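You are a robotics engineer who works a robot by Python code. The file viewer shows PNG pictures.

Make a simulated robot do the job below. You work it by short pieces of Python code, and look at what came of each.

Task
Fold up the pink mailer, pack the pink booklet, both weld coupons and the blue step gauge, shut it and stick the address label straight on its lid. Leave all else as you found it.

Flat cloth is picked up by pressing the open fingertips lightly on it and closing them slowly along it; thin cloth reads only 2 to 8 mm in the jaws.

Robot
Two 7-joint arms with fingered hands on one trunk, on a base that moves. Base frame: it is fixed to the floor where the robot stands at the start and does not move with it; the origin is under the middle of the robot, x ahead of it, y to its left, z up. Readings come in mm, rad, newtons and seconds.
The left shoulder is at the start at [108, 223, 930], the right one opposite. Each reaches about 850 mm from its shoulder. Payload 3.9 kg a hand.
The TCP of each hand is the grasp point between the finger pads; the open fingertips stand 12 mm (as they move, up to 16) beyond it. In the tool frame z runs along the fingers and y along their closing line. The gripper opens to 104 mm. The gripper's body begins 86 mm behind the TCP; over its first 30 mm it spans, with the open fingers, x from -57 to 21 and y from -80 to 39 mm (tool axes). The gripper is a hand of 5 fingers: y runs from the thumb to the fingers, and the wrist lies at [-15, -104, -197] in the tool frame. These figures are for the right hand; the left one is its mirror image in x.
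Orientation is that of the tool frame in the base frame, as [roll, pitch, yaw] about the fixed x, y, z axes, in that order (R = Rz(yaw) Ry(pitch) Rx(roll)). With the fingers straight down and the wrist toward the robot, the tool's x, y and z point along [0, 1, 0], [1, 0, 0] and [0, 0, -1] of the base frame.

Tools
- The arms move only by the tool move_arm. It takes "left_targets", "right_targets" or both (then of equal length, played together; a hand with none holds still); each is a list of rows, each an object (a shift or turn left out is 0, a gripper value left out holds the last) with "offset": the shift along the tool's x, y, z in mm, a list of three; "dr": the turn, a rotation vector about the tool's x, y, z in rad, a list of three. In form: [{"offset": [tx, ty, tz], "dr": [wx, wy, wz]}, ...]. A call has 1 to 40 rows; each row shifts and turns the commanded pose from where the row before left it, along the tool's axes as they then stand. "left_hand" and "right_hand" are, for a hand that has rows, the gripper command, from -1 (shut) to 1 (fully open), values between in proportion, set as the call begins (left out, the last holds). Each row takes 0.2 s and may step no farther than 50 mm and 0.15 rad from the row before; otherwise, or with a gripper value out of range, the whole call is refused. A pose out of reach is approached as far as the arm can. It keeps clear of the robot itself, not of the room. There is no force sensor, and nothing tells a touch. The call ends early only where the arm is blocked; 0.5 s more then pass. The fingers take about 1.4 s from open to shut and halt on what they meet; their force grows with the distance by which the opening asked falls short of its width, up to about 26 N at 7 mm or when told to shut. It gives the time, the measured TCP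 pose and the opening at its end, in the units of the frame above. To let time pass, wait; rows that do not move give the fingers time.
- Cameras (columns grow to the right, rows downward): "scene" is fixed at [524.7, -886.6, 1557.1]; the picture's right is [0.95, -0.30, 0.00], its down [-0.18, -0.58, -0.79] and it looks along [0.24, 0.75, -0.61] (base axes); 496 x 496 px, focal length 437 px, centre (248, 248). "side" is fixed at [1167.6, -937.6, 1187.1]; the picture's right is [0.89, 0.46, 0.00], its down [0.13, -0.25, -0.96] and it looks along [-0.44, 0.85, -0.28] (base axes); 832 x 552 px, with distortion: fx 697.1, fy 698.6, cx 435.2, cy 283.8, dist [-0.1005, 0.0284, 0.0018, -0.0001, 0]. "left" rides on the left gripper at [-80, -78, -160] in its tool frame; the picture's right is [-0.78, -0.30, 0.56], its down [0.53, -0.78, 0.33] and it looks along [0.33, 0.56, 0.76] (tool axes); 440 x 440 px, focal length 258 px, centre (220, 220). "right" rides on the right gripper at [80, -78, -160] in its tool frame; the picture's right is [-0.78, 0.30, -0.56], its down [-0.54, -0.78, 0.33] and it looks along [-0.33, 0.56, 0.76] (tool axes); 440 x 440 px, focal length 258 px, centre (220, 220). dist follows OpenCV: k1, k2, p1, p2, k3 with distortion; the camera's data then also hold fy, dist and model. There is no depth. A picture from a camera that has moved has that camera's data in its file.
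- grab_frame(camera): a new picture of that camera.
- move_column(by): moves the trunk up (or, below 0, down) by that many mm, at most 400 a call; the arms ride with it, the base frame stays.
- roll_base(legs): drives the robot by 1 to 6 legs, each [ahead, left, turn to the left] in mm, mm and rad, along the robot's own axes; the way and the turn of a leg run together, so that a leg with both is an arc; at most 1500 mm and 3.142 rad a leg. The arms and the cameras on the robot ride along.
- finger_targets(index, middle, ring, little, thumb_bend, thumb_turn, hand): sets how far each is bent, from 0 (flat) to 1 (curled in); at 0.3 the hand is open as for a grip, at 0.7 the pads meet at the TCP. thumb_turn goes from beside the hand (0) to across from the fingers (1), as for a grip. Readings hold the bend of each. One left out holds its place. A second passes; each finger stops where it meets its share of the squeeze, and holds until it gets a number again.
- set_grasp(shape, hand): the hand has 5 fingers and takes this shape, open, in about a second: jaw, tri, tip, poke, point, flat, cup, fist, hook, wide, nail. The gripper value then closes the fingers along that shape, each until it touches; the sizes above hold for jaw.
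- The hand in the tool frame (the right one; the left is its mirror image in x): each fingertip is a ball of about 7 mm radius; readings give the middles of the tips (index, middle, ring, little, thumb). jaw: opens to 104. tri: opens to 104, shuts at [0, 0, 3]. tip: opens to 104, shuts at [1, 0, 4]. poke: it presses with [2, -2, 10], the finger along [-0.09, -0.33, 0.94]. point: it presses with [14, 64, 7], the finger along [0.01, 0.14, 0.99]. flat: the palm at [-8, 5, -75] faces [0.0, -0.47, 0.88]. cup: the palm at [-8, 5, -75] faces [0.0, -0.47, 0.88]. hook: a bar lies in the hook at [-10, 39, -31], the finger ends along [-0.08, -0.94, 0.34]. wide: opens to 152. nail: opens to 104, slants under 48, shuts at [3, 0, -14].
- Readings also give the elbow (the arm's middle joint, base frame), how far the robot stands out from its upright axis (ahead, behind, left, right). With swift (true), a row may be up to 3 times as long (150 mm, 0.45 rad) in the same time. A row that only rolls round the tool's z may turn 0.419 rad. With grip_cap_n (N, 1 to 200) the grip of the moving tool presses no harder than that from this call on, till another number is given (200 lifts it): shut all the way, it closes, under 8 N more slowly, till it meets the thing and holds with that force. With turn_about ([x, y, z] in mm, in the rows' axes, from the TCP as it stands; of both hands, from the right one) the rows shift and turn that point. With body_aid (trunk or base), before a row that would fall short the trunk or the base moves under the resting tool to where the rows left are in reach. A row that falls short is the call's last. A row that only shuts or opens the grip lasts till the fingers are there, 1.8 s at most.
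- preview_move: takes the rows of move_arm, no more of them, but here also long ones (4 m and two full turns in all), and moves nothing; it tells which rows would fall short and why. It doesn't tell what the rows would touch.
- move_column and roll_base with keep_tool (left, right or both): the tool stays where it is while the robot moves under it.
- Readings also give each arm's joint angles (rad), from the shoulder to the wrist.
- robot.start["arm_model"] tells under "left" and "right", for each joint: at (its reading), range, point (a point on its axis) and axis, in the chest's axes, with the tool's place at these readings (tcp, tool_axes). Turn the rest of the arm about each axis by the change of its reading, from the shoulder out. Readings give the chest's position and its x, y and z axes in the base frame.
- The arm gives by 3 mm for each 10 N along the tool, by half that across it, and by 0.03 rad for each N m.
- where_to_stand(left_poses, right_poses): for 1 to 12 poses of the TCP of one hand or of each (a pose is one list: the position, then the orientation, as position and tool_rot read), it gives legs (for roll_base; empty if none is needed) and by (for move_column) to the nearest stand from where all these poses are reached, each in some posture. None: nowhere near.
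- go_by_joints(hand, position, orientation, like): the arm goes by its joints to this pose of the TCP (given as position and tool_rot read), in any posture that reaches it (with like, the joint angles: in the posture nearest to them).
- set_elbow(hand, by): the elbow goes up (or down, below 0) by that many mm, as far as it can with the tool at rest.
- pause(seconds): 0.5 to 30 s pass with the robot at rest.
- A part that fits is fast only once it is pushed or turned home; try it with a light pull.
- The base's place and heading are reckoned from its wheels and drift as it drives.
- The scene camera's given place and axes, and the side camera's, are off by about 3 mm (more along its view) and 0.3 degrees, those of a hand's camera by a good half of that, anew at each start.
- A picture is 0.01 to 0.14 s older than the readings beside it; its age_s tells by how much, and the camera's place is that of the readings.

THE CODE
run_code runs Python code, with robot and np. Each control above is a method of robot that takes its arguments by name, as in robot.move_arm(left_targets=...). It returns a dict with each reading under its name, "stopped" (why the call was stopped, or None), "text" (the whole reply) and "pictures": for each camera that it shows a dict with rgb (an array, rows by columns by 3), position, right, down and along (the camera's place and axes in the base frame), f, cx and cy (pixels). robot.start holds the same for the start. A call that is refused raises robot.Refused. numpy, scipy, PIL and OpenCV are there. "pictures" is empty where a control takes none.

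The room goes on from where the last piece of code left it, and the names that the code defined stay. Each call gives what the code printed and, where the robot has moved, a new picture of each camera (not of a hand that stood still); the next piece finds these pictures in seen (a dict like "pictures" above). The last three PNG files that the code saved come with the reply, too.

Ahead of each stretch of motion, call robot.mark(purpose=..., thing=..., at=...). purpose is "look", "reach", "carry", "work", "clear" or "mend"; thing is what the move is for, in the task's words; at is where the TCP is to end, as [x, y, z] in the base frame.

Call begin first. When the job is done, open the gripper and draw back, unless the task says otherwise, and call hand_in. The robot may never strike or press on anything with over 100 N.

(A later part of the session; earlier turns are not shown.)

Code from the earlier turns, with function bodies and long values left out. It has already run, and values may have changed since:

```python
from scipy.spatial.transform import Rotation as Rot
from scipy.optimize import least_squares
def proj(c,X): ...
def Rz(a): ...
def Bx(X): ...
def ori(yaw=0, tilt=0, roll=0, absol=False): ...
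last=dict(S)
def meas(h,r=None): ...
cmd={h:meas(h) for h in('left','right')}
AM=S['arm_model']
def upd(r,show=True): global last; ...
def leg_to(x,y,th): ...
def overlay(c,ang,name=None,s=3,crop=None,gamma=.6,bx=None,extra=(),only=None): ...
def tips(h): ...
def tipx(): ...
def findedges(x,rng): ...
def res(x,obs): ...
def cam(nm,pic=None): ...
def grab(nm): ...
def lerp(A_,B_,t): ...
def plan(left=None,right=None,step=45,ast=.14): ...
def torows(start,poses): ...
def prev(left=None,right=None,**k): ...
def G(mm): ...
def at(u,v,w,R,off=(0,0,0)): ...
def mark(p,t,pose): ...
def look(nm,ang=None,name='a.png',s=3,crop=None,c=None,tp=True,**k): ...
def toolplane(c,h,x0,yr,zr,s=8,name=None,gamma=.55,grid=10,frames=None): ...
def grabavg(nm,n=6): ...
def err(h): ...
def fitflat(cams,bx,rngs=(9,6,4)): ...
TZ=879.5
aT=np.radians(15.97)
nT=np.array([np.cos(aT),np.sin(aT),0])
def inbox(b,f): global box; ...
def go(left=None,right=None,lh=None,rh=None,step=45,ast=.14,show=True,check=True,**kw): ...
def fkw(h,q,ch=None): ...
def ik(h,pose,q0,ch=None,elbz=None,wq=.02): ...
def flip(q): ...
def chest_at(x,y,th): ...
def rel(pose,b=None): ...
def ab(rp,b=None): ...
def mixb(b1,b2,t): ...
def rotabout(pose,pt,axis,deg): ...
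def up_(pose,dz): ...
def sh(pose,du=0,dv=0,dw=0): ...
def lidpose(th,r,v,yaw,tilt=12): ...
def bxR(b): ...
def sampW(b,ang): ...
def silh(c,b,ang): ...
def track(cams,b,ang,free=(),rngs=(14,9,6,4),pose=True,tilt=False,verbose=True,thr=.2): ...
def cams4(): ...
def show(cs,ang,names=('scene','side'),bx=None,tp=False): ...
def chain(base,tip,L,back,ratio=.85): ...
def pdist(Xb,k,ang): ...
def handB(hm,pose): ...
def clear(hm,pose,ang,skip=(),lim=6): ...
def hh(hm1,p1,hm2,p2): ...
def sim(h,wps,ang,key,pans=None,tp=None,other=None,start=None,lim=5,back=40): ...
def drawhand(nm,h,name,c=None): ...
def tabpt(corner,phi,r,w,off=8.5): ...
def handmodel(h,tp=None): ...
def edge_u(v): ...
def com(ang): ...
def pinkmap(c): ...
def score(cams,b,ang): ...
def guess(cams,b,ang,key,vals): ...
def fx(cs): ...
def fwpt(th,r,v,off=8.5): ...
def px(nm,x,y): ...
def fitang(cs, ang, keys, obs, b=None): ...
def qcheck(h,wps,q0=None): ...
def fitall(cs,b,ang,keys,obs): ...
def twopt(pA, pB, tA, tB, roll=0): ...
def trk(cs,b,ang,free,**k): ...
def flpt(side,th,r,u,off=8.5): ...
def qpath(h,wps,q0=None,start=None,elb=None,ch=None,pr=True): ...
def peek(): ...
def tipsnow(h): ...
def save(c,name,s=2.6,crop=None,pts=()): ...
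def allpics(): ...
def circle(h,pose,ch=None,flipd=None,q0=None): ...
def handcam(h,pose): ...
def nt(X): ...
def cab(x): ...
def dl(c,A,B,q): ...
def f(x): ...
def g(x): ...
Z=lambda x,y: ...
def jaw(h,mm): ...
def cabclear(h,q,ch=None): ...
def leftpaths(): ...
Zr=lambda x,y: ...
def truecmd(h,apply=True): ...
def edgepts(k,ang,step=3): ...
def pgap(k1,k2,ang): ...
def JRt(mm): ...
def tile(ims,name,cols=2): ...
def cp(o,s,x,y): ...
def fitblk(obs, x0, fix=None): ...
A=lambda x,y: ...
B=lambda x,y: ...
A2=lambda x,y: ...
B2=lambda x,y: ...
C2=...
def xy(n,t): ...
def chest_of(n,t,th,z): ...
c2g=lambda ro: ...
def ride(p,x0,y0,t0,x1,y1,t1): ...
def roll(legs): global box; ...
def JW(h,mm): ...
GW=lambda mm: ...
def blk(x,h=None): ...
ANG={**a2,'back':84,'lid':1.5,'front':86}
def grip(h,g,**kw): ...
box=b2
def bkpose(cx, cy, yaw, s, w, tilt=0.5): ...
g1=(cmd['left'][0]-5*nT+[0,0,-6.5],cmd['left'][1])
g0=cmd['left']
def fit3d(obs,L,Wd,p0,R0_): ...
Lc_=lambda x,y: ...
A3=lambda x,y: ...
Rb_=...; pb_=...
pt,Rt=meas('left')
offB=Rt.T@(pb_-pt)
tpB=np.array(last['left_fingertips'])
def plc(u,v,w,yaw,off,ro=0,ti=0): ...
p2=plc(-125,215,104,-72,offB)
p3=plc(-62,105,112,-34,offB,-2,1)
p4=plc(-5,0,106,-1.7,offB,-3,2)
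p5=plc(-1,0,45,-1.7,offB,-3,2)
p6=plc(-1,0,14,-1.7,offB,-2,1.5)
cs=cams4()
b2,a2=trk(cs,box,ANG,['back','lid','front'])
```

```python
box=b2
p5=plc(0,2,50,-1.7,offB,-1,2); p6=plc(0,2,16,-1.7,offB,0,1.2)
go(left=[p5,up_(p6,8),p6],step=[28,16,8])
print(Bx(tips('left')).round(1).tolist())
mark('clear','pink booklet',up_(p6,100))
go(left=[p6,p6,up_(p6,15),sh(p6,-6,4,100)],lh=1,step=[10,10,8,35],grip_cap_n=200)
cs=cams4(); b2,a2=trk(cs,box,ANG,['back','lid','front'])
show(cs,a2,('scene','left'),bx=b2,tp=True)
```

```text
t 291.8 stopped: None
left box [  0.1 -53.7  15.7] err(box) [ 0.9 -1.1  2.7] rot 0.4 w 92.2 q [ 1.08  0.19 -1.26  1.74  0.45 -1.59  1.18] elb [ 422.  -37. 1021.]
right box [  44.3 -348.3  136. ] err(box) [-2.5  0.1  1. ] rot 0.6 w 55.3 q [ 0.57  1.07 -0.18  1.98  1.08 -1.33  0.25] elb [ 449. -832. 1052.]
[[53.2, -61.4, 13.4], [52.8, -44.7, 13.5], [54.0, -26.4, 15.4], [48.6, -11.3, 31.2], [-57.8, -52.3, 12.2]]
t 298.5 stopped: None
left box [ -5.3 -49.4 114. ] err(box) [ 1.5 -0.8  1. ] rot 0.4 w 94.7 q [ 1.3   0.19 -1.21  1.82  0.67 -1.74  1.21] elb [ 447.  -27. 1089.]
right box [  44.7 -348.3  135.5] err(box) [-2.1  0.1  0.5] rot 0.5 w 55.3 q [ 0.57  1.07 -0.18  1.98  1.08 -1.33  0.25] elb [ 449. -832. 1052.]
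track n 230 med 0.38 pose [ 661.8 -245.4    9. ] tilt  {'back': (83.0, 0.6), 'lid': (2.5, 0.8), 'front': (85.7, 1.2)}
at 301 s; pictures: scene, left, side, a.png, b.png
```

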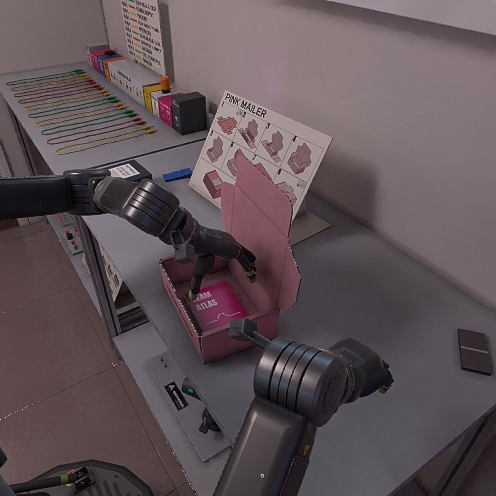

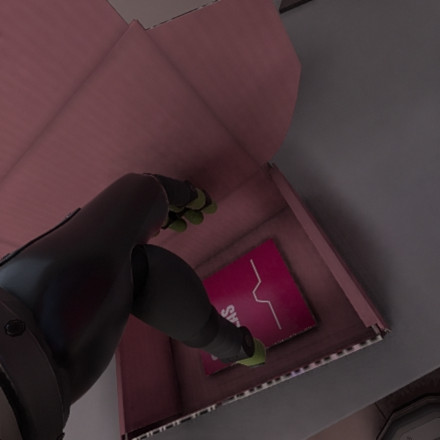

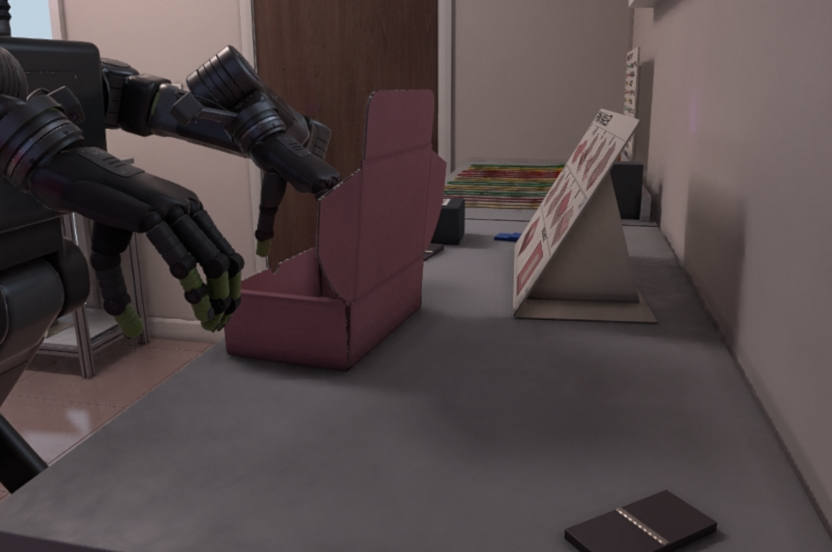

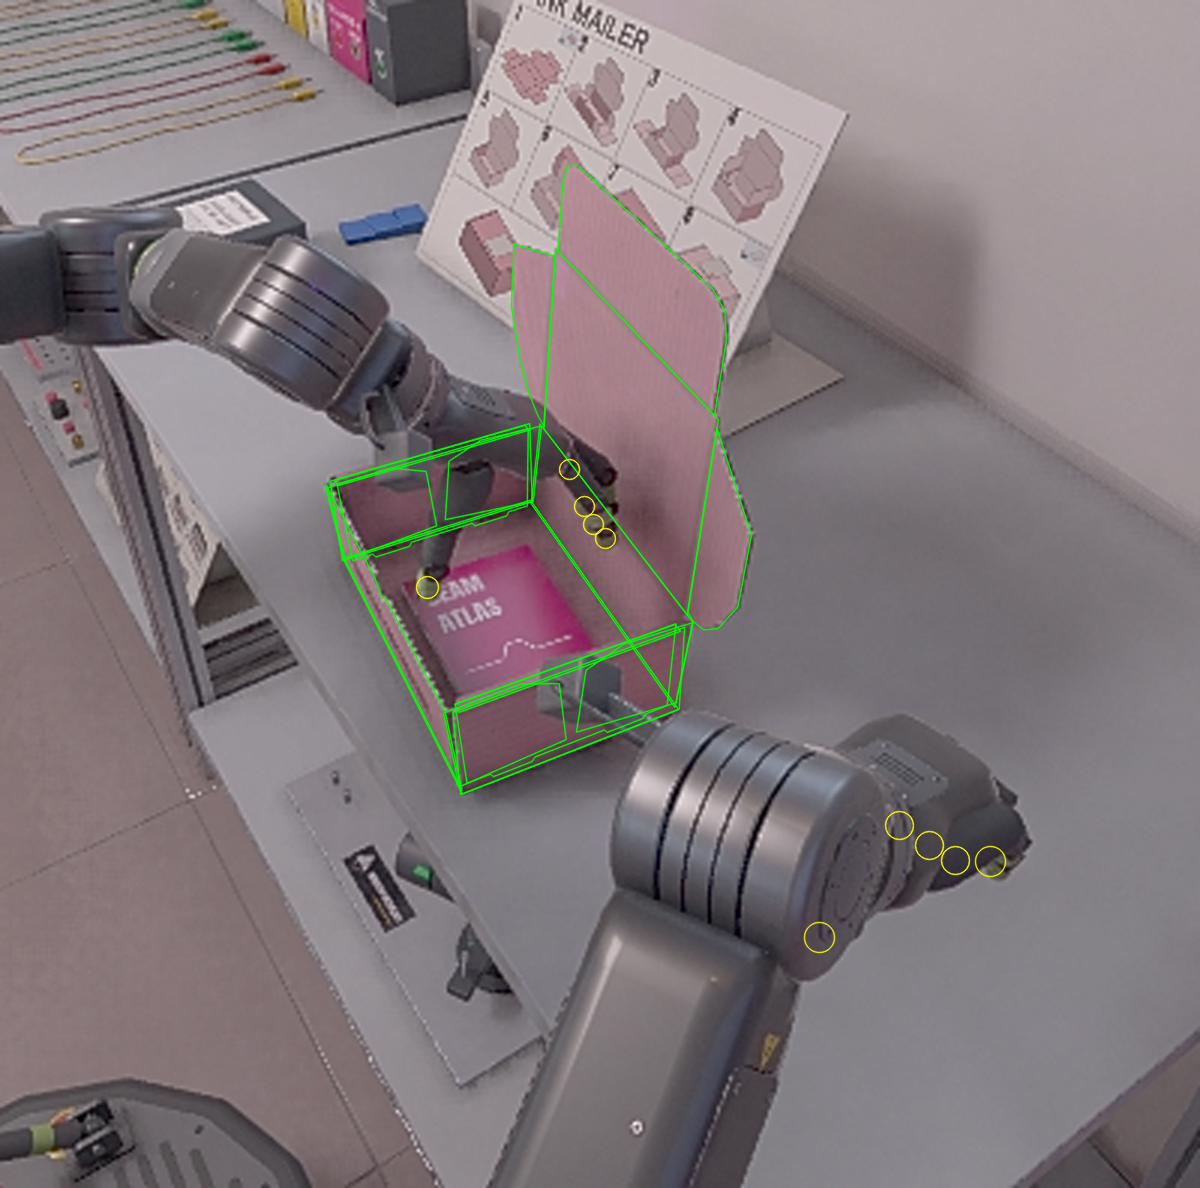

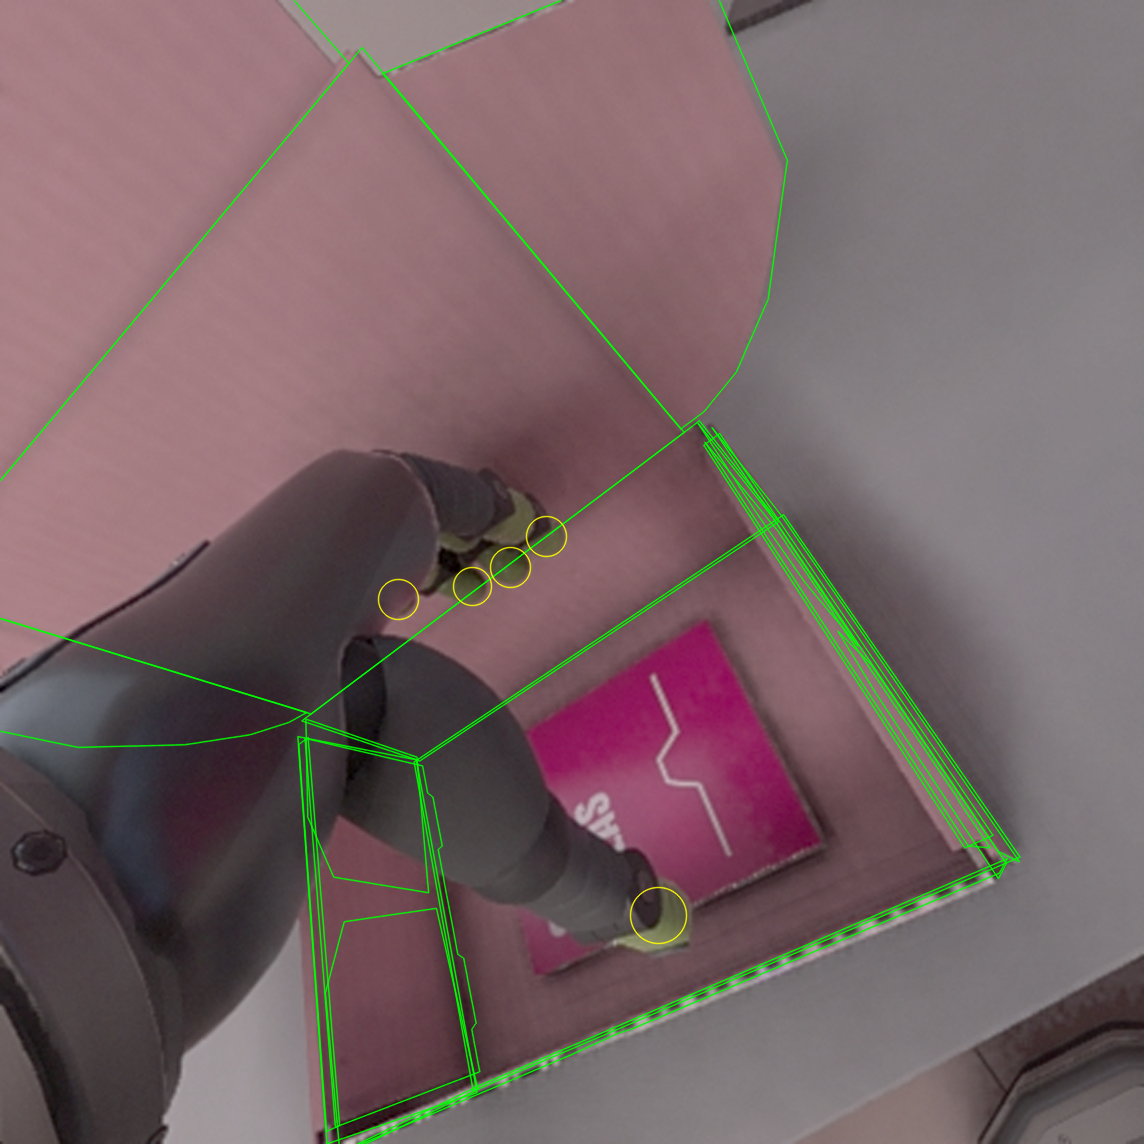

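```python
box=b2
C2p=np.array([1109,-496.4-4.5,TZ])
def c2pose(w,ro=0,ti=0,c=None,ya=56.2-90): return (np.array([*(C2p if c is None else c)[:2],TZ+w]),ori(ya,ti,ro,absol=True))
for n_,t_,dth in[(145,-480,30),(145,-480,35),(145,-450,35),(145,-500,32),(145,-480,40)]:
    x_,y_=xy(n_,t_); ch=chest_at(x_,y_,aT+np.radians(dth)); print(n_,t_,dth)
    for P_ in(c2pose(-2),c2pose(40),at(0,-20,110,ori(0,0)),at(0,-20,10,ori(0,0))):
        q,e,el=ik('right',P_,np.array([1.1,.6,-.8,1.0,.7,-1.2,.8]),ch=ch,elbz=1100); S_=ch[0]+ch[1]@np.array(AM['right']['point'][1])
        print('   d',np.linalg.norm(P_[0]+P_[1]@[-15,-104,-197]-S_).round(),q.round(2),round(e,1),nt(el),cabclear('right',q,ch))
mark('reach','weld coupon',c2pose(0))
upd(robot.set_grasp(shape='nail',hand='right'),False); print(last['right_width'],last['right_fingertips'],last['right_bend'])
cs=cams4(); overlay(cs['side'],None,'a.png',6,(60,190,260,350),gamma=.45,extra=tipx())
```

```text
145 -480 30
   d 588.0 [ 1.13  0.99 -1.03  0.88  0.66 -1.31  1.33] 0.0 [ 560. -803. 1098.] (243, 313)
   d 582.0 [ 1.12  0.99 -0.84  0.93  0.56 -1.43  1.24] 0.0 [ 560. -804. 1099.] (244, 313)
   d 293.0 [ 1.55  0.72 -1.48  2.31  1.02 -2.01  2.09] 0.4 [ 598. -710. 1165.] (357, 426)
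   d 307.0 [ 1.29  0.72 -1.58  2.26  0.7  -1.91  2.1 ] 0.0 [ 588. -715. 1098.] (305, 397)
145 -480 35
   d 574.0 [ 0.99  1.14 -0.91  0.99  0.68 -1.33  1.36] 0.0 [ 564. -814. 1099.] (241, 307)
   d 568.0 [ 0.97  1.13 -0.73  1.04  0.61 -1.45  1.28] 0.0 [ 563. -815. 1100.] (241, 307)
   d 274.0 [ 1.59  0.83 -1.52  2.38  1.06 -2.01  2.16] 0.4 [ 614. -702. 1175.] (375, 444)
   d 289.0 [ 1.26  0.82 -1.56  2.32  0.7  -1.94  2.14] 0.0 [ 603. -708. 1098.] (318, 412)
145 -450 35
   d 578.0 [ 0.94  1.16 -0.85  0.96  0.69 -1.29  1.3 ] 0.0 [ 558. -794. 1100.] (247, 319)
   d 572.0 [ 0.92  1.16 -0.67  1.    0.61 -1.41  1.22] 0.0 [ 557. -795. 1100.] (247, 318)
   d 251.0 [ 1.56  0.93 -1.49  2.46  1.05 -2.01  2.12] 0.4 [ 607. -706. 1170.] (366, 435)
   d 267.0 [ 1.22  0.92 -1.54  2.4   0.67 -1.93  2.12] 0.0 [ 595. -712. 1098.] (311, 404)
145 -500 32
   d 581.0 [ 1.11  1.02 -1.03  0.94  0.67 -1.35  1.38] 0.0 [ 566. -820. 1099.] (239, 304)
   d 574.0 [ 1.09  1.02 -0.84  0.99  0.58 -1.46  1.29] 0.0 [ 566. -821. 1099.] (239, 304)
   d 301.0 [ 1.57  0.7  -1.51  2.28  1.04 -2.01  2.13] 0.4 [ 607. -706. 1171.] (367, 436)
   d 315.0 [ 1.3   0.7  -1.58  2.23  0.72 -1.93  2.13] 0.0 [ 597. -711. 1098.] (313, 406)
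145 -480 40
   d 561.0 [ 0.72  1.26 -0.67  1.08  0.7  -1.34  1.38] 0.0 [ 566. -821. 1101.] (241, 305)
   d 555.0 [ 0.7   1.25 -0.49  1.12  0.64 -1.46  1.3 ] 0.0 [ 566. -822. 1101.] (241, 304)
   d 254.0 [ 1.63  0.93 -1.56  2.44  1.1  -2.01  2.22] 0.5 [ 627. -694. 1183.] (392, 461)
   d 270.0 [ 1.22  0.92 -1.54  2.39  0.7  -1.97  2.19] 0.0 [ 616. -700. 1098.] (329, 425)
96.8 [[0.4, 55.7, 3.4], [-9.0, -4.1, -46.2], [-25.9, -8.8, -51.2], [-36.2, -8.6, -56.1], [0.1, -59.9, 1.8]] [0.31, 0.92, 0.92, 0.92, 0.33, 0.97]
at 305 s; pictures: scene, right, side, a.png
```

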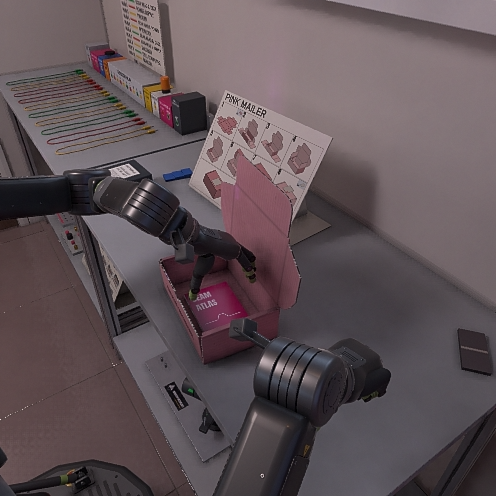

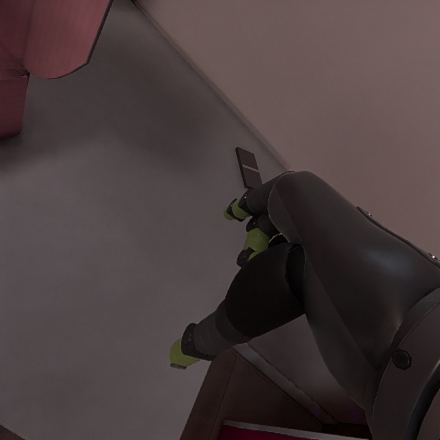

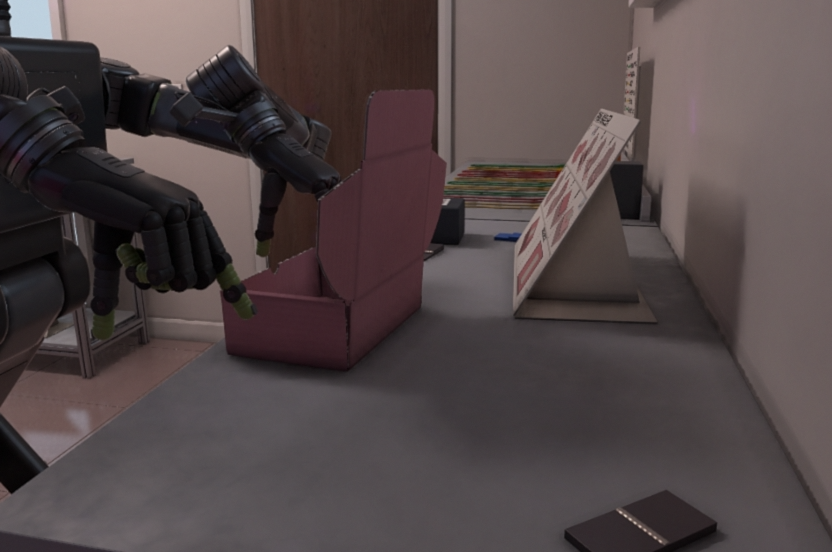

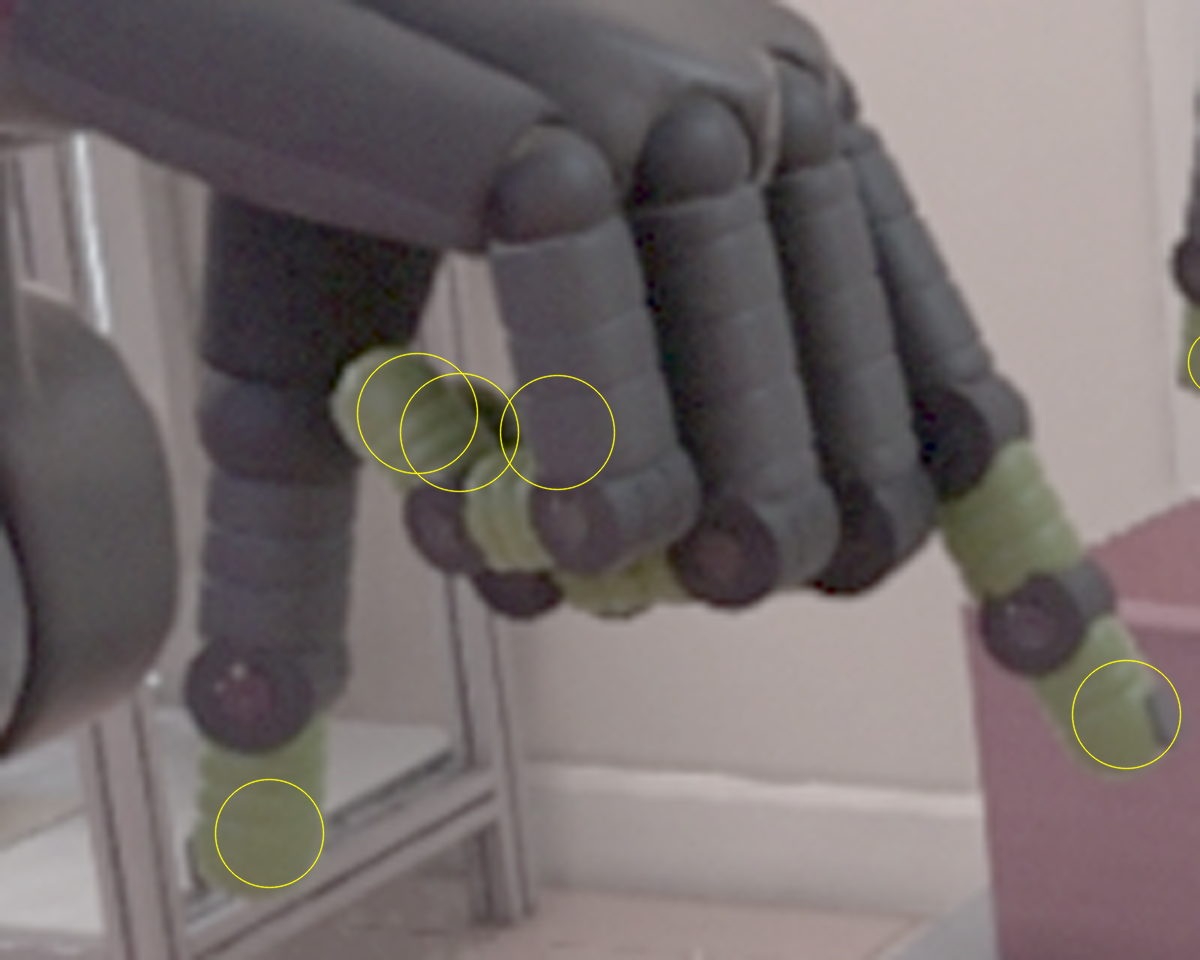

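```python
Rp=(np.array([*xy(725,-790),TZ+115]),ori(-8,4,0,absol=True))
Lp1=at(-15,90,135,ori(0,6)); Lp2=(np.array([*xy(560,-90),TZ+125]),ori(6.5,4,0,absol=True))
qpath('right',[Rp]); qpath('left',[Lp1,Lp2]); sim('left',[Lp1,Lp2],ANG,None,lim=10)
mark('reach','weld coupon',c2pose(0))
go(left=[Lp1,Lp2],right=[lerp(cmd['right'],Rp,.45),Rp],rh=G(58),lh=G(70))
print(last['right_fingertips'],last['right_bend'])
cs=cams4(); overlay(cs['side'],None,'a.png',3,(200,150,620,480),gamma=.45,extra=tipx())
x_,y_=xy(140,-490); leg=leg_to(x_,y_,aT+np.radians(22)); print(leg)
ch=chest_at(x_,y_,aT+np.radians(22))
for h in('left','right'): q,e,el=ik(h,cmd[h],np.array(last[h+'_joint angles']),ch=ch); print(h,q.round(2),e,nt(el))
overlay(cs['left'],None,'b.png',2.6)
```

```text
0 [ 1.02  0.55 -0.41  1.34  0.36 -1.53  0.55] elb [ 558. -677. 1037.] j6 0.48 e0
0 [ 1.26  0.61 -1.1   2.09  0.73 -1.65  1.1 ] elb [ 365.   82. 1093.] j6 0.36 e0
1 [ 1.15  1.31 -1.    2.03  1.15 -1.12  0.58] elb [ 163.  170. 1146.] j4 0.48 e0
0 None None None {} 
1 None None None {} 
t 308.9 stopped: None
left box [-49.  326.  123.1] err(box) [-0.3  1.5 -1.9] rot 0.6 w 71.6 q [ 1.07  1.3  -0.9   2.05  1.13 -1.15  0.59] elb [ 162.  171. 1135.]
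right box [ 200.2 -349.   115.5] err(box) [-0.2  1.2  0.5] rot 0.5 w 58.3 q [ 1.05  0.63 -0.52  1.36  0.45 -1.49  0.62] elb [ 557. -694. 1049.]
[[-0.1, 35.9, -6.1], [-8.0, -3.5, -46.4], [-25.1, -6.8, -55.1], [-37.0, -8.0, -61.0], [0.5, -37.2, -6.8]] [0.52, 0.93, 0.95, 0.96, 0.38, 1.0]
[37.65313103175909, -84.46199641199843, 0.390701516982247]
left [ 1.19  0.89 -0.95  1.76  1.22 -1.2   0.2 ] 0.002123098214344734 [ 171.   29. 1101.]
right [ 0.4   0.82  0.2   1.99  0.36 -1.88  0.71] 0.008660185889641635 [ 422. -875.  979.]
at 309 s; pictures: scene, right, left, side, a.png, b.png
```

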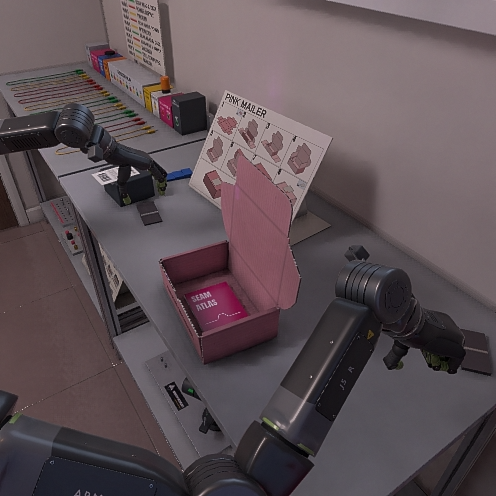

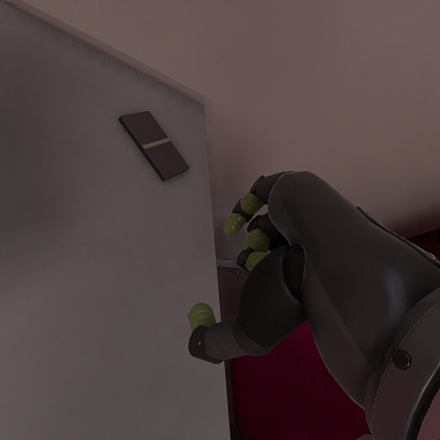

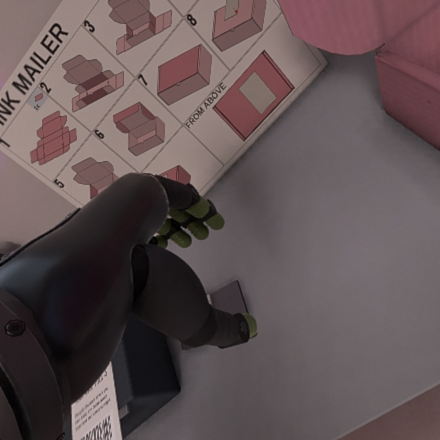

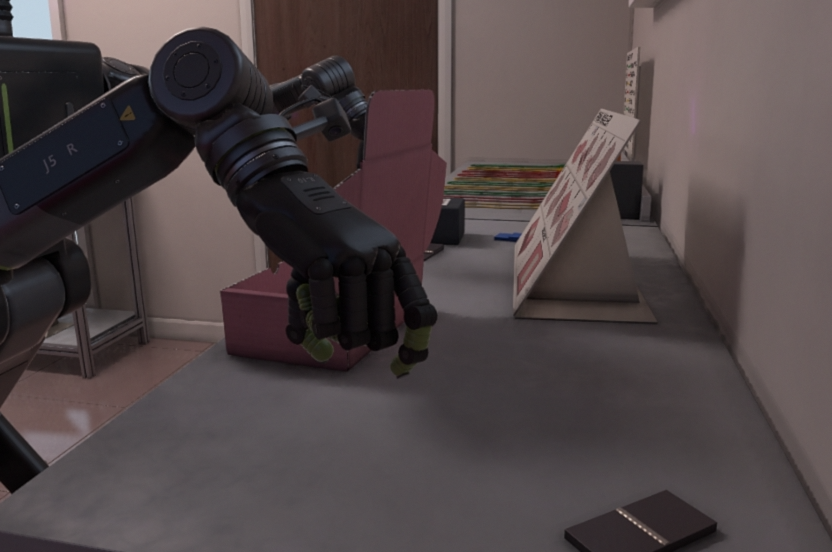

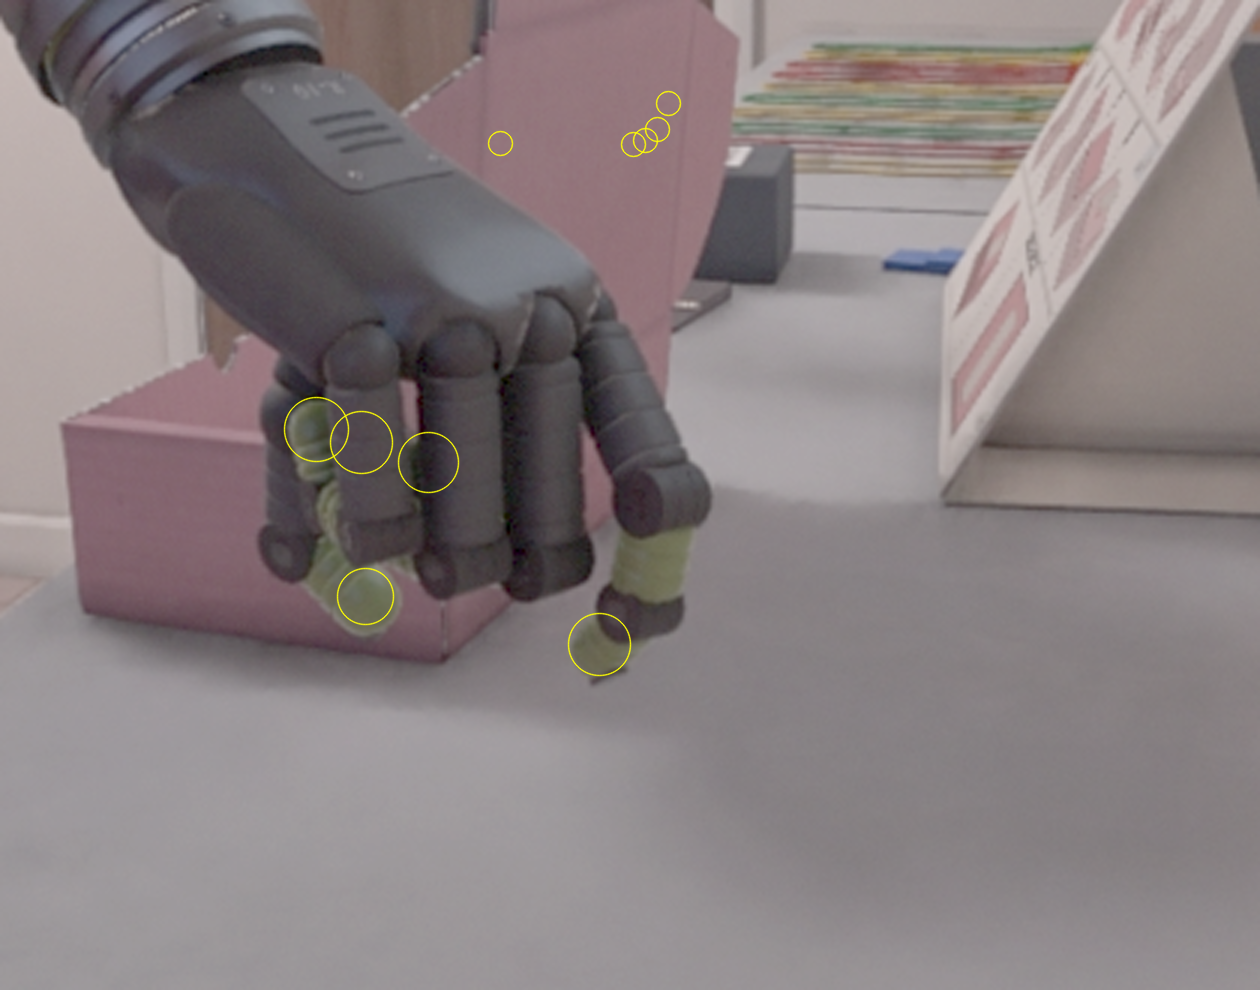

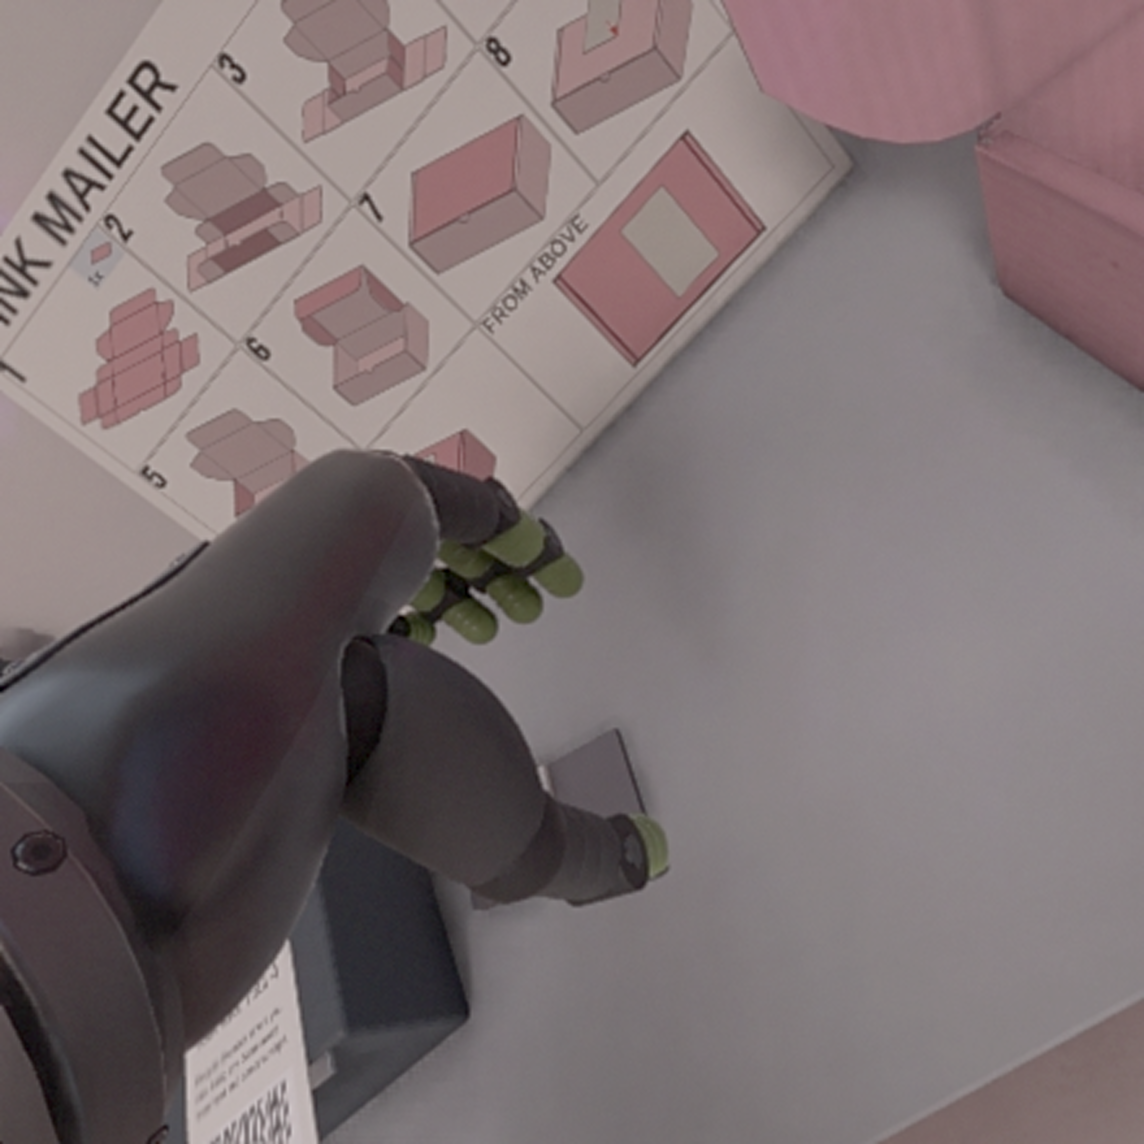

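```python
cardpic=cs['left']; c2pic=cs['right']
r=robot.roll_base(legs=[leg],keep_tool='both'); upd(r); print(last['robot x, y, heading'],nt(np.array([*last['robot x, y, heading'][:2],0])))
truecmd('left'); truecmd('right')
for h in('left','right'): print(h,np.degrees(Rot.from_matrix(cmd[h][1].T@meas(h)[1]).as_rotvec()).round(2))
cs=cams4()
overlay(cs['right'],None,'a.png',8,(100,90,220,200),gamma=.5)
overlay(cs['scene'],None,'b.png',2.4,None,extra=tipx())
```

```text
t 312.8 stopped: None
left box [-52.8 328.5 124.5] err(box) [-4.1  3.9 -0.5] rot 0.8 w 71.6 q [ 1.2   0.91 -0.98  1.77  1.22 -1.18  0.22] elb [ 149.   76. 1105.]
right box [ 202.6 -347.1  115.5] err(box) [2.2 3.  0.5] rot 0.7 w 58.3 q [ 0.32  1.18 -0.    2.01  0.64 -1.68  1.06] elb [ 652. -795. 1067.]
[268.2, -431.2, 0.677] [ 139. -488.    0.]
left true cmd - mine [-3.4  3.8 -0.5]
right true cmd - mine [0.8 4.7 0.8]
left [ 0.18 -0.12 -0.8 ]
right [-0.62  0.08 -0.33]
at 313 s; pictures: scene, right, side, a.png, b.png
```

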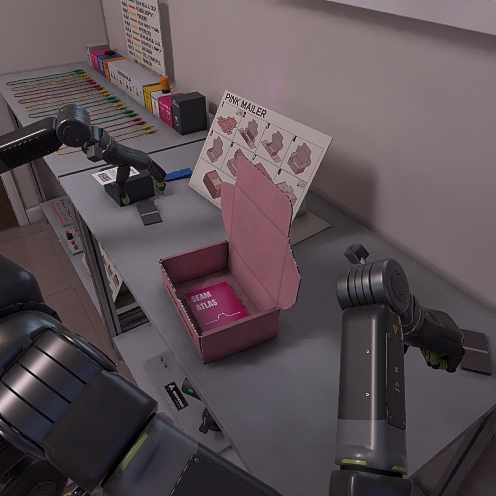

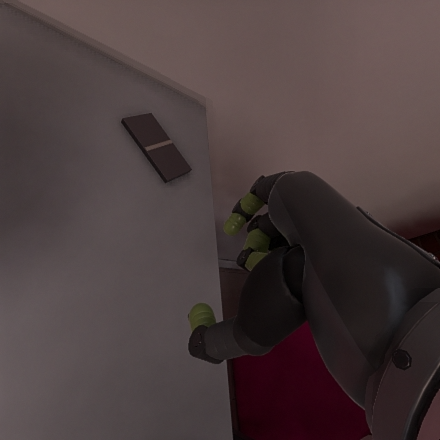

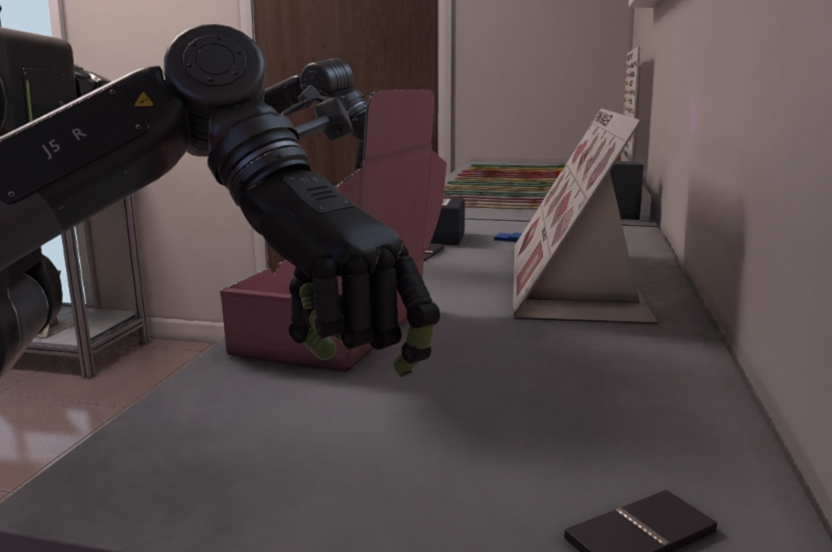

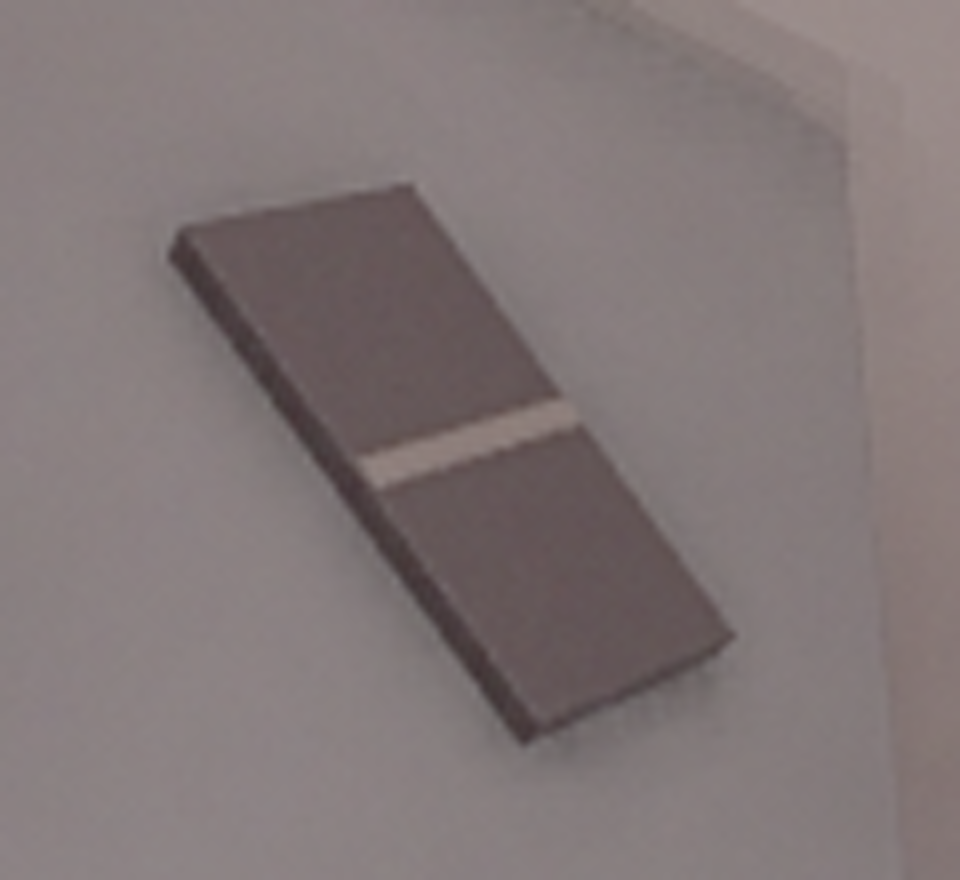

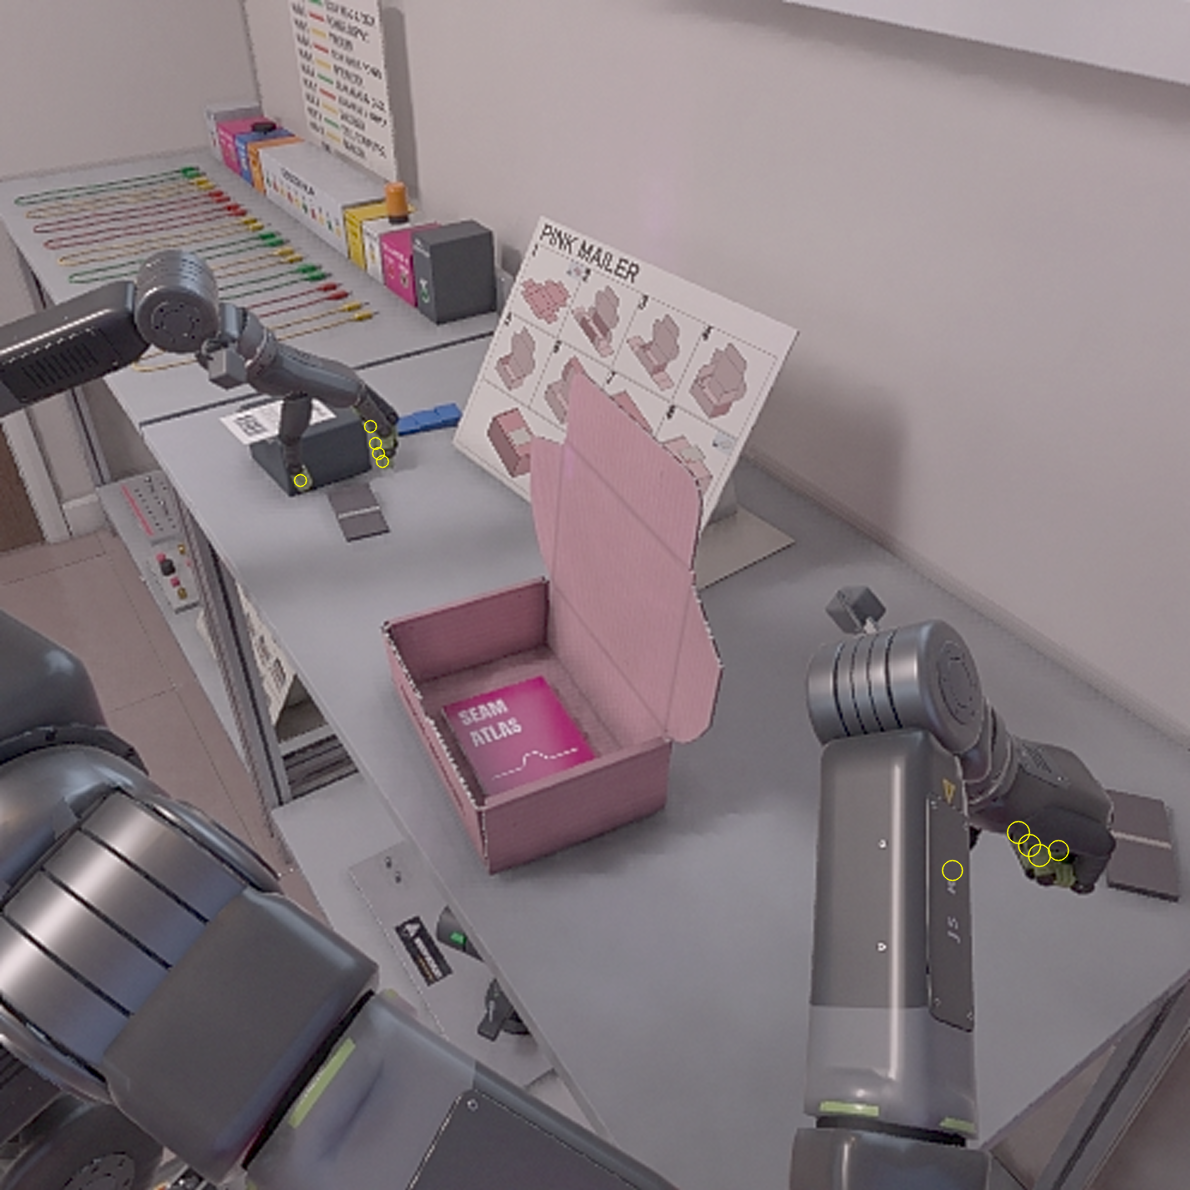

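```python
for h in('left','right'): cmd[h]=(cmd[h][0],lerp(cmd[h],meas(h),.7)[1])
Rc_=lambda x,y:(cs['right'],cp((100,90),8,x,y))
C2r=fitblk([(*Rc_(183,228),1,1,0),(*Rc_(412,183),1,-1,0),(*Rc_(737,634),-1,-1,0),(*Rc_(540,725),-1,1,0),(*Rc_(168,257),1,1,-1),(*Rc_(524,746),-1,1,-1)],C2)
hv=c2pose(32,c=C2r,ya=C2r[2]-90)
qpath('right',[up_(lerp(cmd['right'],hv,.7),25),hv,c2pose(0,c=C2r,ya=C2r[2]-90)])
mark('reach','weld coupon',c2pose(2,c=C2r))
go(right=[up_(lerp(cmd['right'],hv,.7),25),hv],step=[45,30])
print(last['right_fingertips'])
cs=cams4(); overlay(cs['right'],None,'a.png',5,(100,130,320,380),gamma=.5,extra=tipx()+[(p,1) for p in blk(C2r)])
overlay(cs['side'],None,'b.png',4.5,(520,340,800,552),gamma=.45,extra=tipx())
```

```text
[1109.5 -500.5   56.    99.7   50.1    7.1] nt [ 929. -787.] res 0.2 0.1
0 [ 0.91  0.72 -0.25  1.23  0.15 -1.66  0.91] elb [ 713. -634. 1035.] j6 0.35 e0
1 [ 1.17  0.54 -0.28  0.6  -0.05 -1.36  0.98] elb [ 731. -557. 1078.] j4 0.56 e0
2 [ 1.15  0.52 -0.29  0.53 -0.06 -1.28  1.01] elb [ 728. -553. 1071.] j4 0.50 e0
t 314.7 stopped: None
left box [-52.6 328.9 124.2] err(box) [-0.6  0.6 -0.3] rot 0.2 w 71.6 q [ 1.2   0.91 -0.97  1.77  1.22 -1.18  0.22] elb [ 151.   80. 1108.]
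right box [ 403.3 -320.6   31.8] err(box) [ 0.9  1.2 -0.2] rot 0.3 w 58.3 q [ 1.18  0.6  -0.49  0.63  0.14 -1.37  1.04] elb [ 738. -574. 1084.]
[[-0.1, 35.9, -6.1], [-8.0, -3.5, -46.4], [-25.1, -6.8, -55.1], [-37.0, -8.0, -61.0], [0.5, -37.2, -6.8]]
at 315 s; pictures: scene, right, side, a.png, b.png
```

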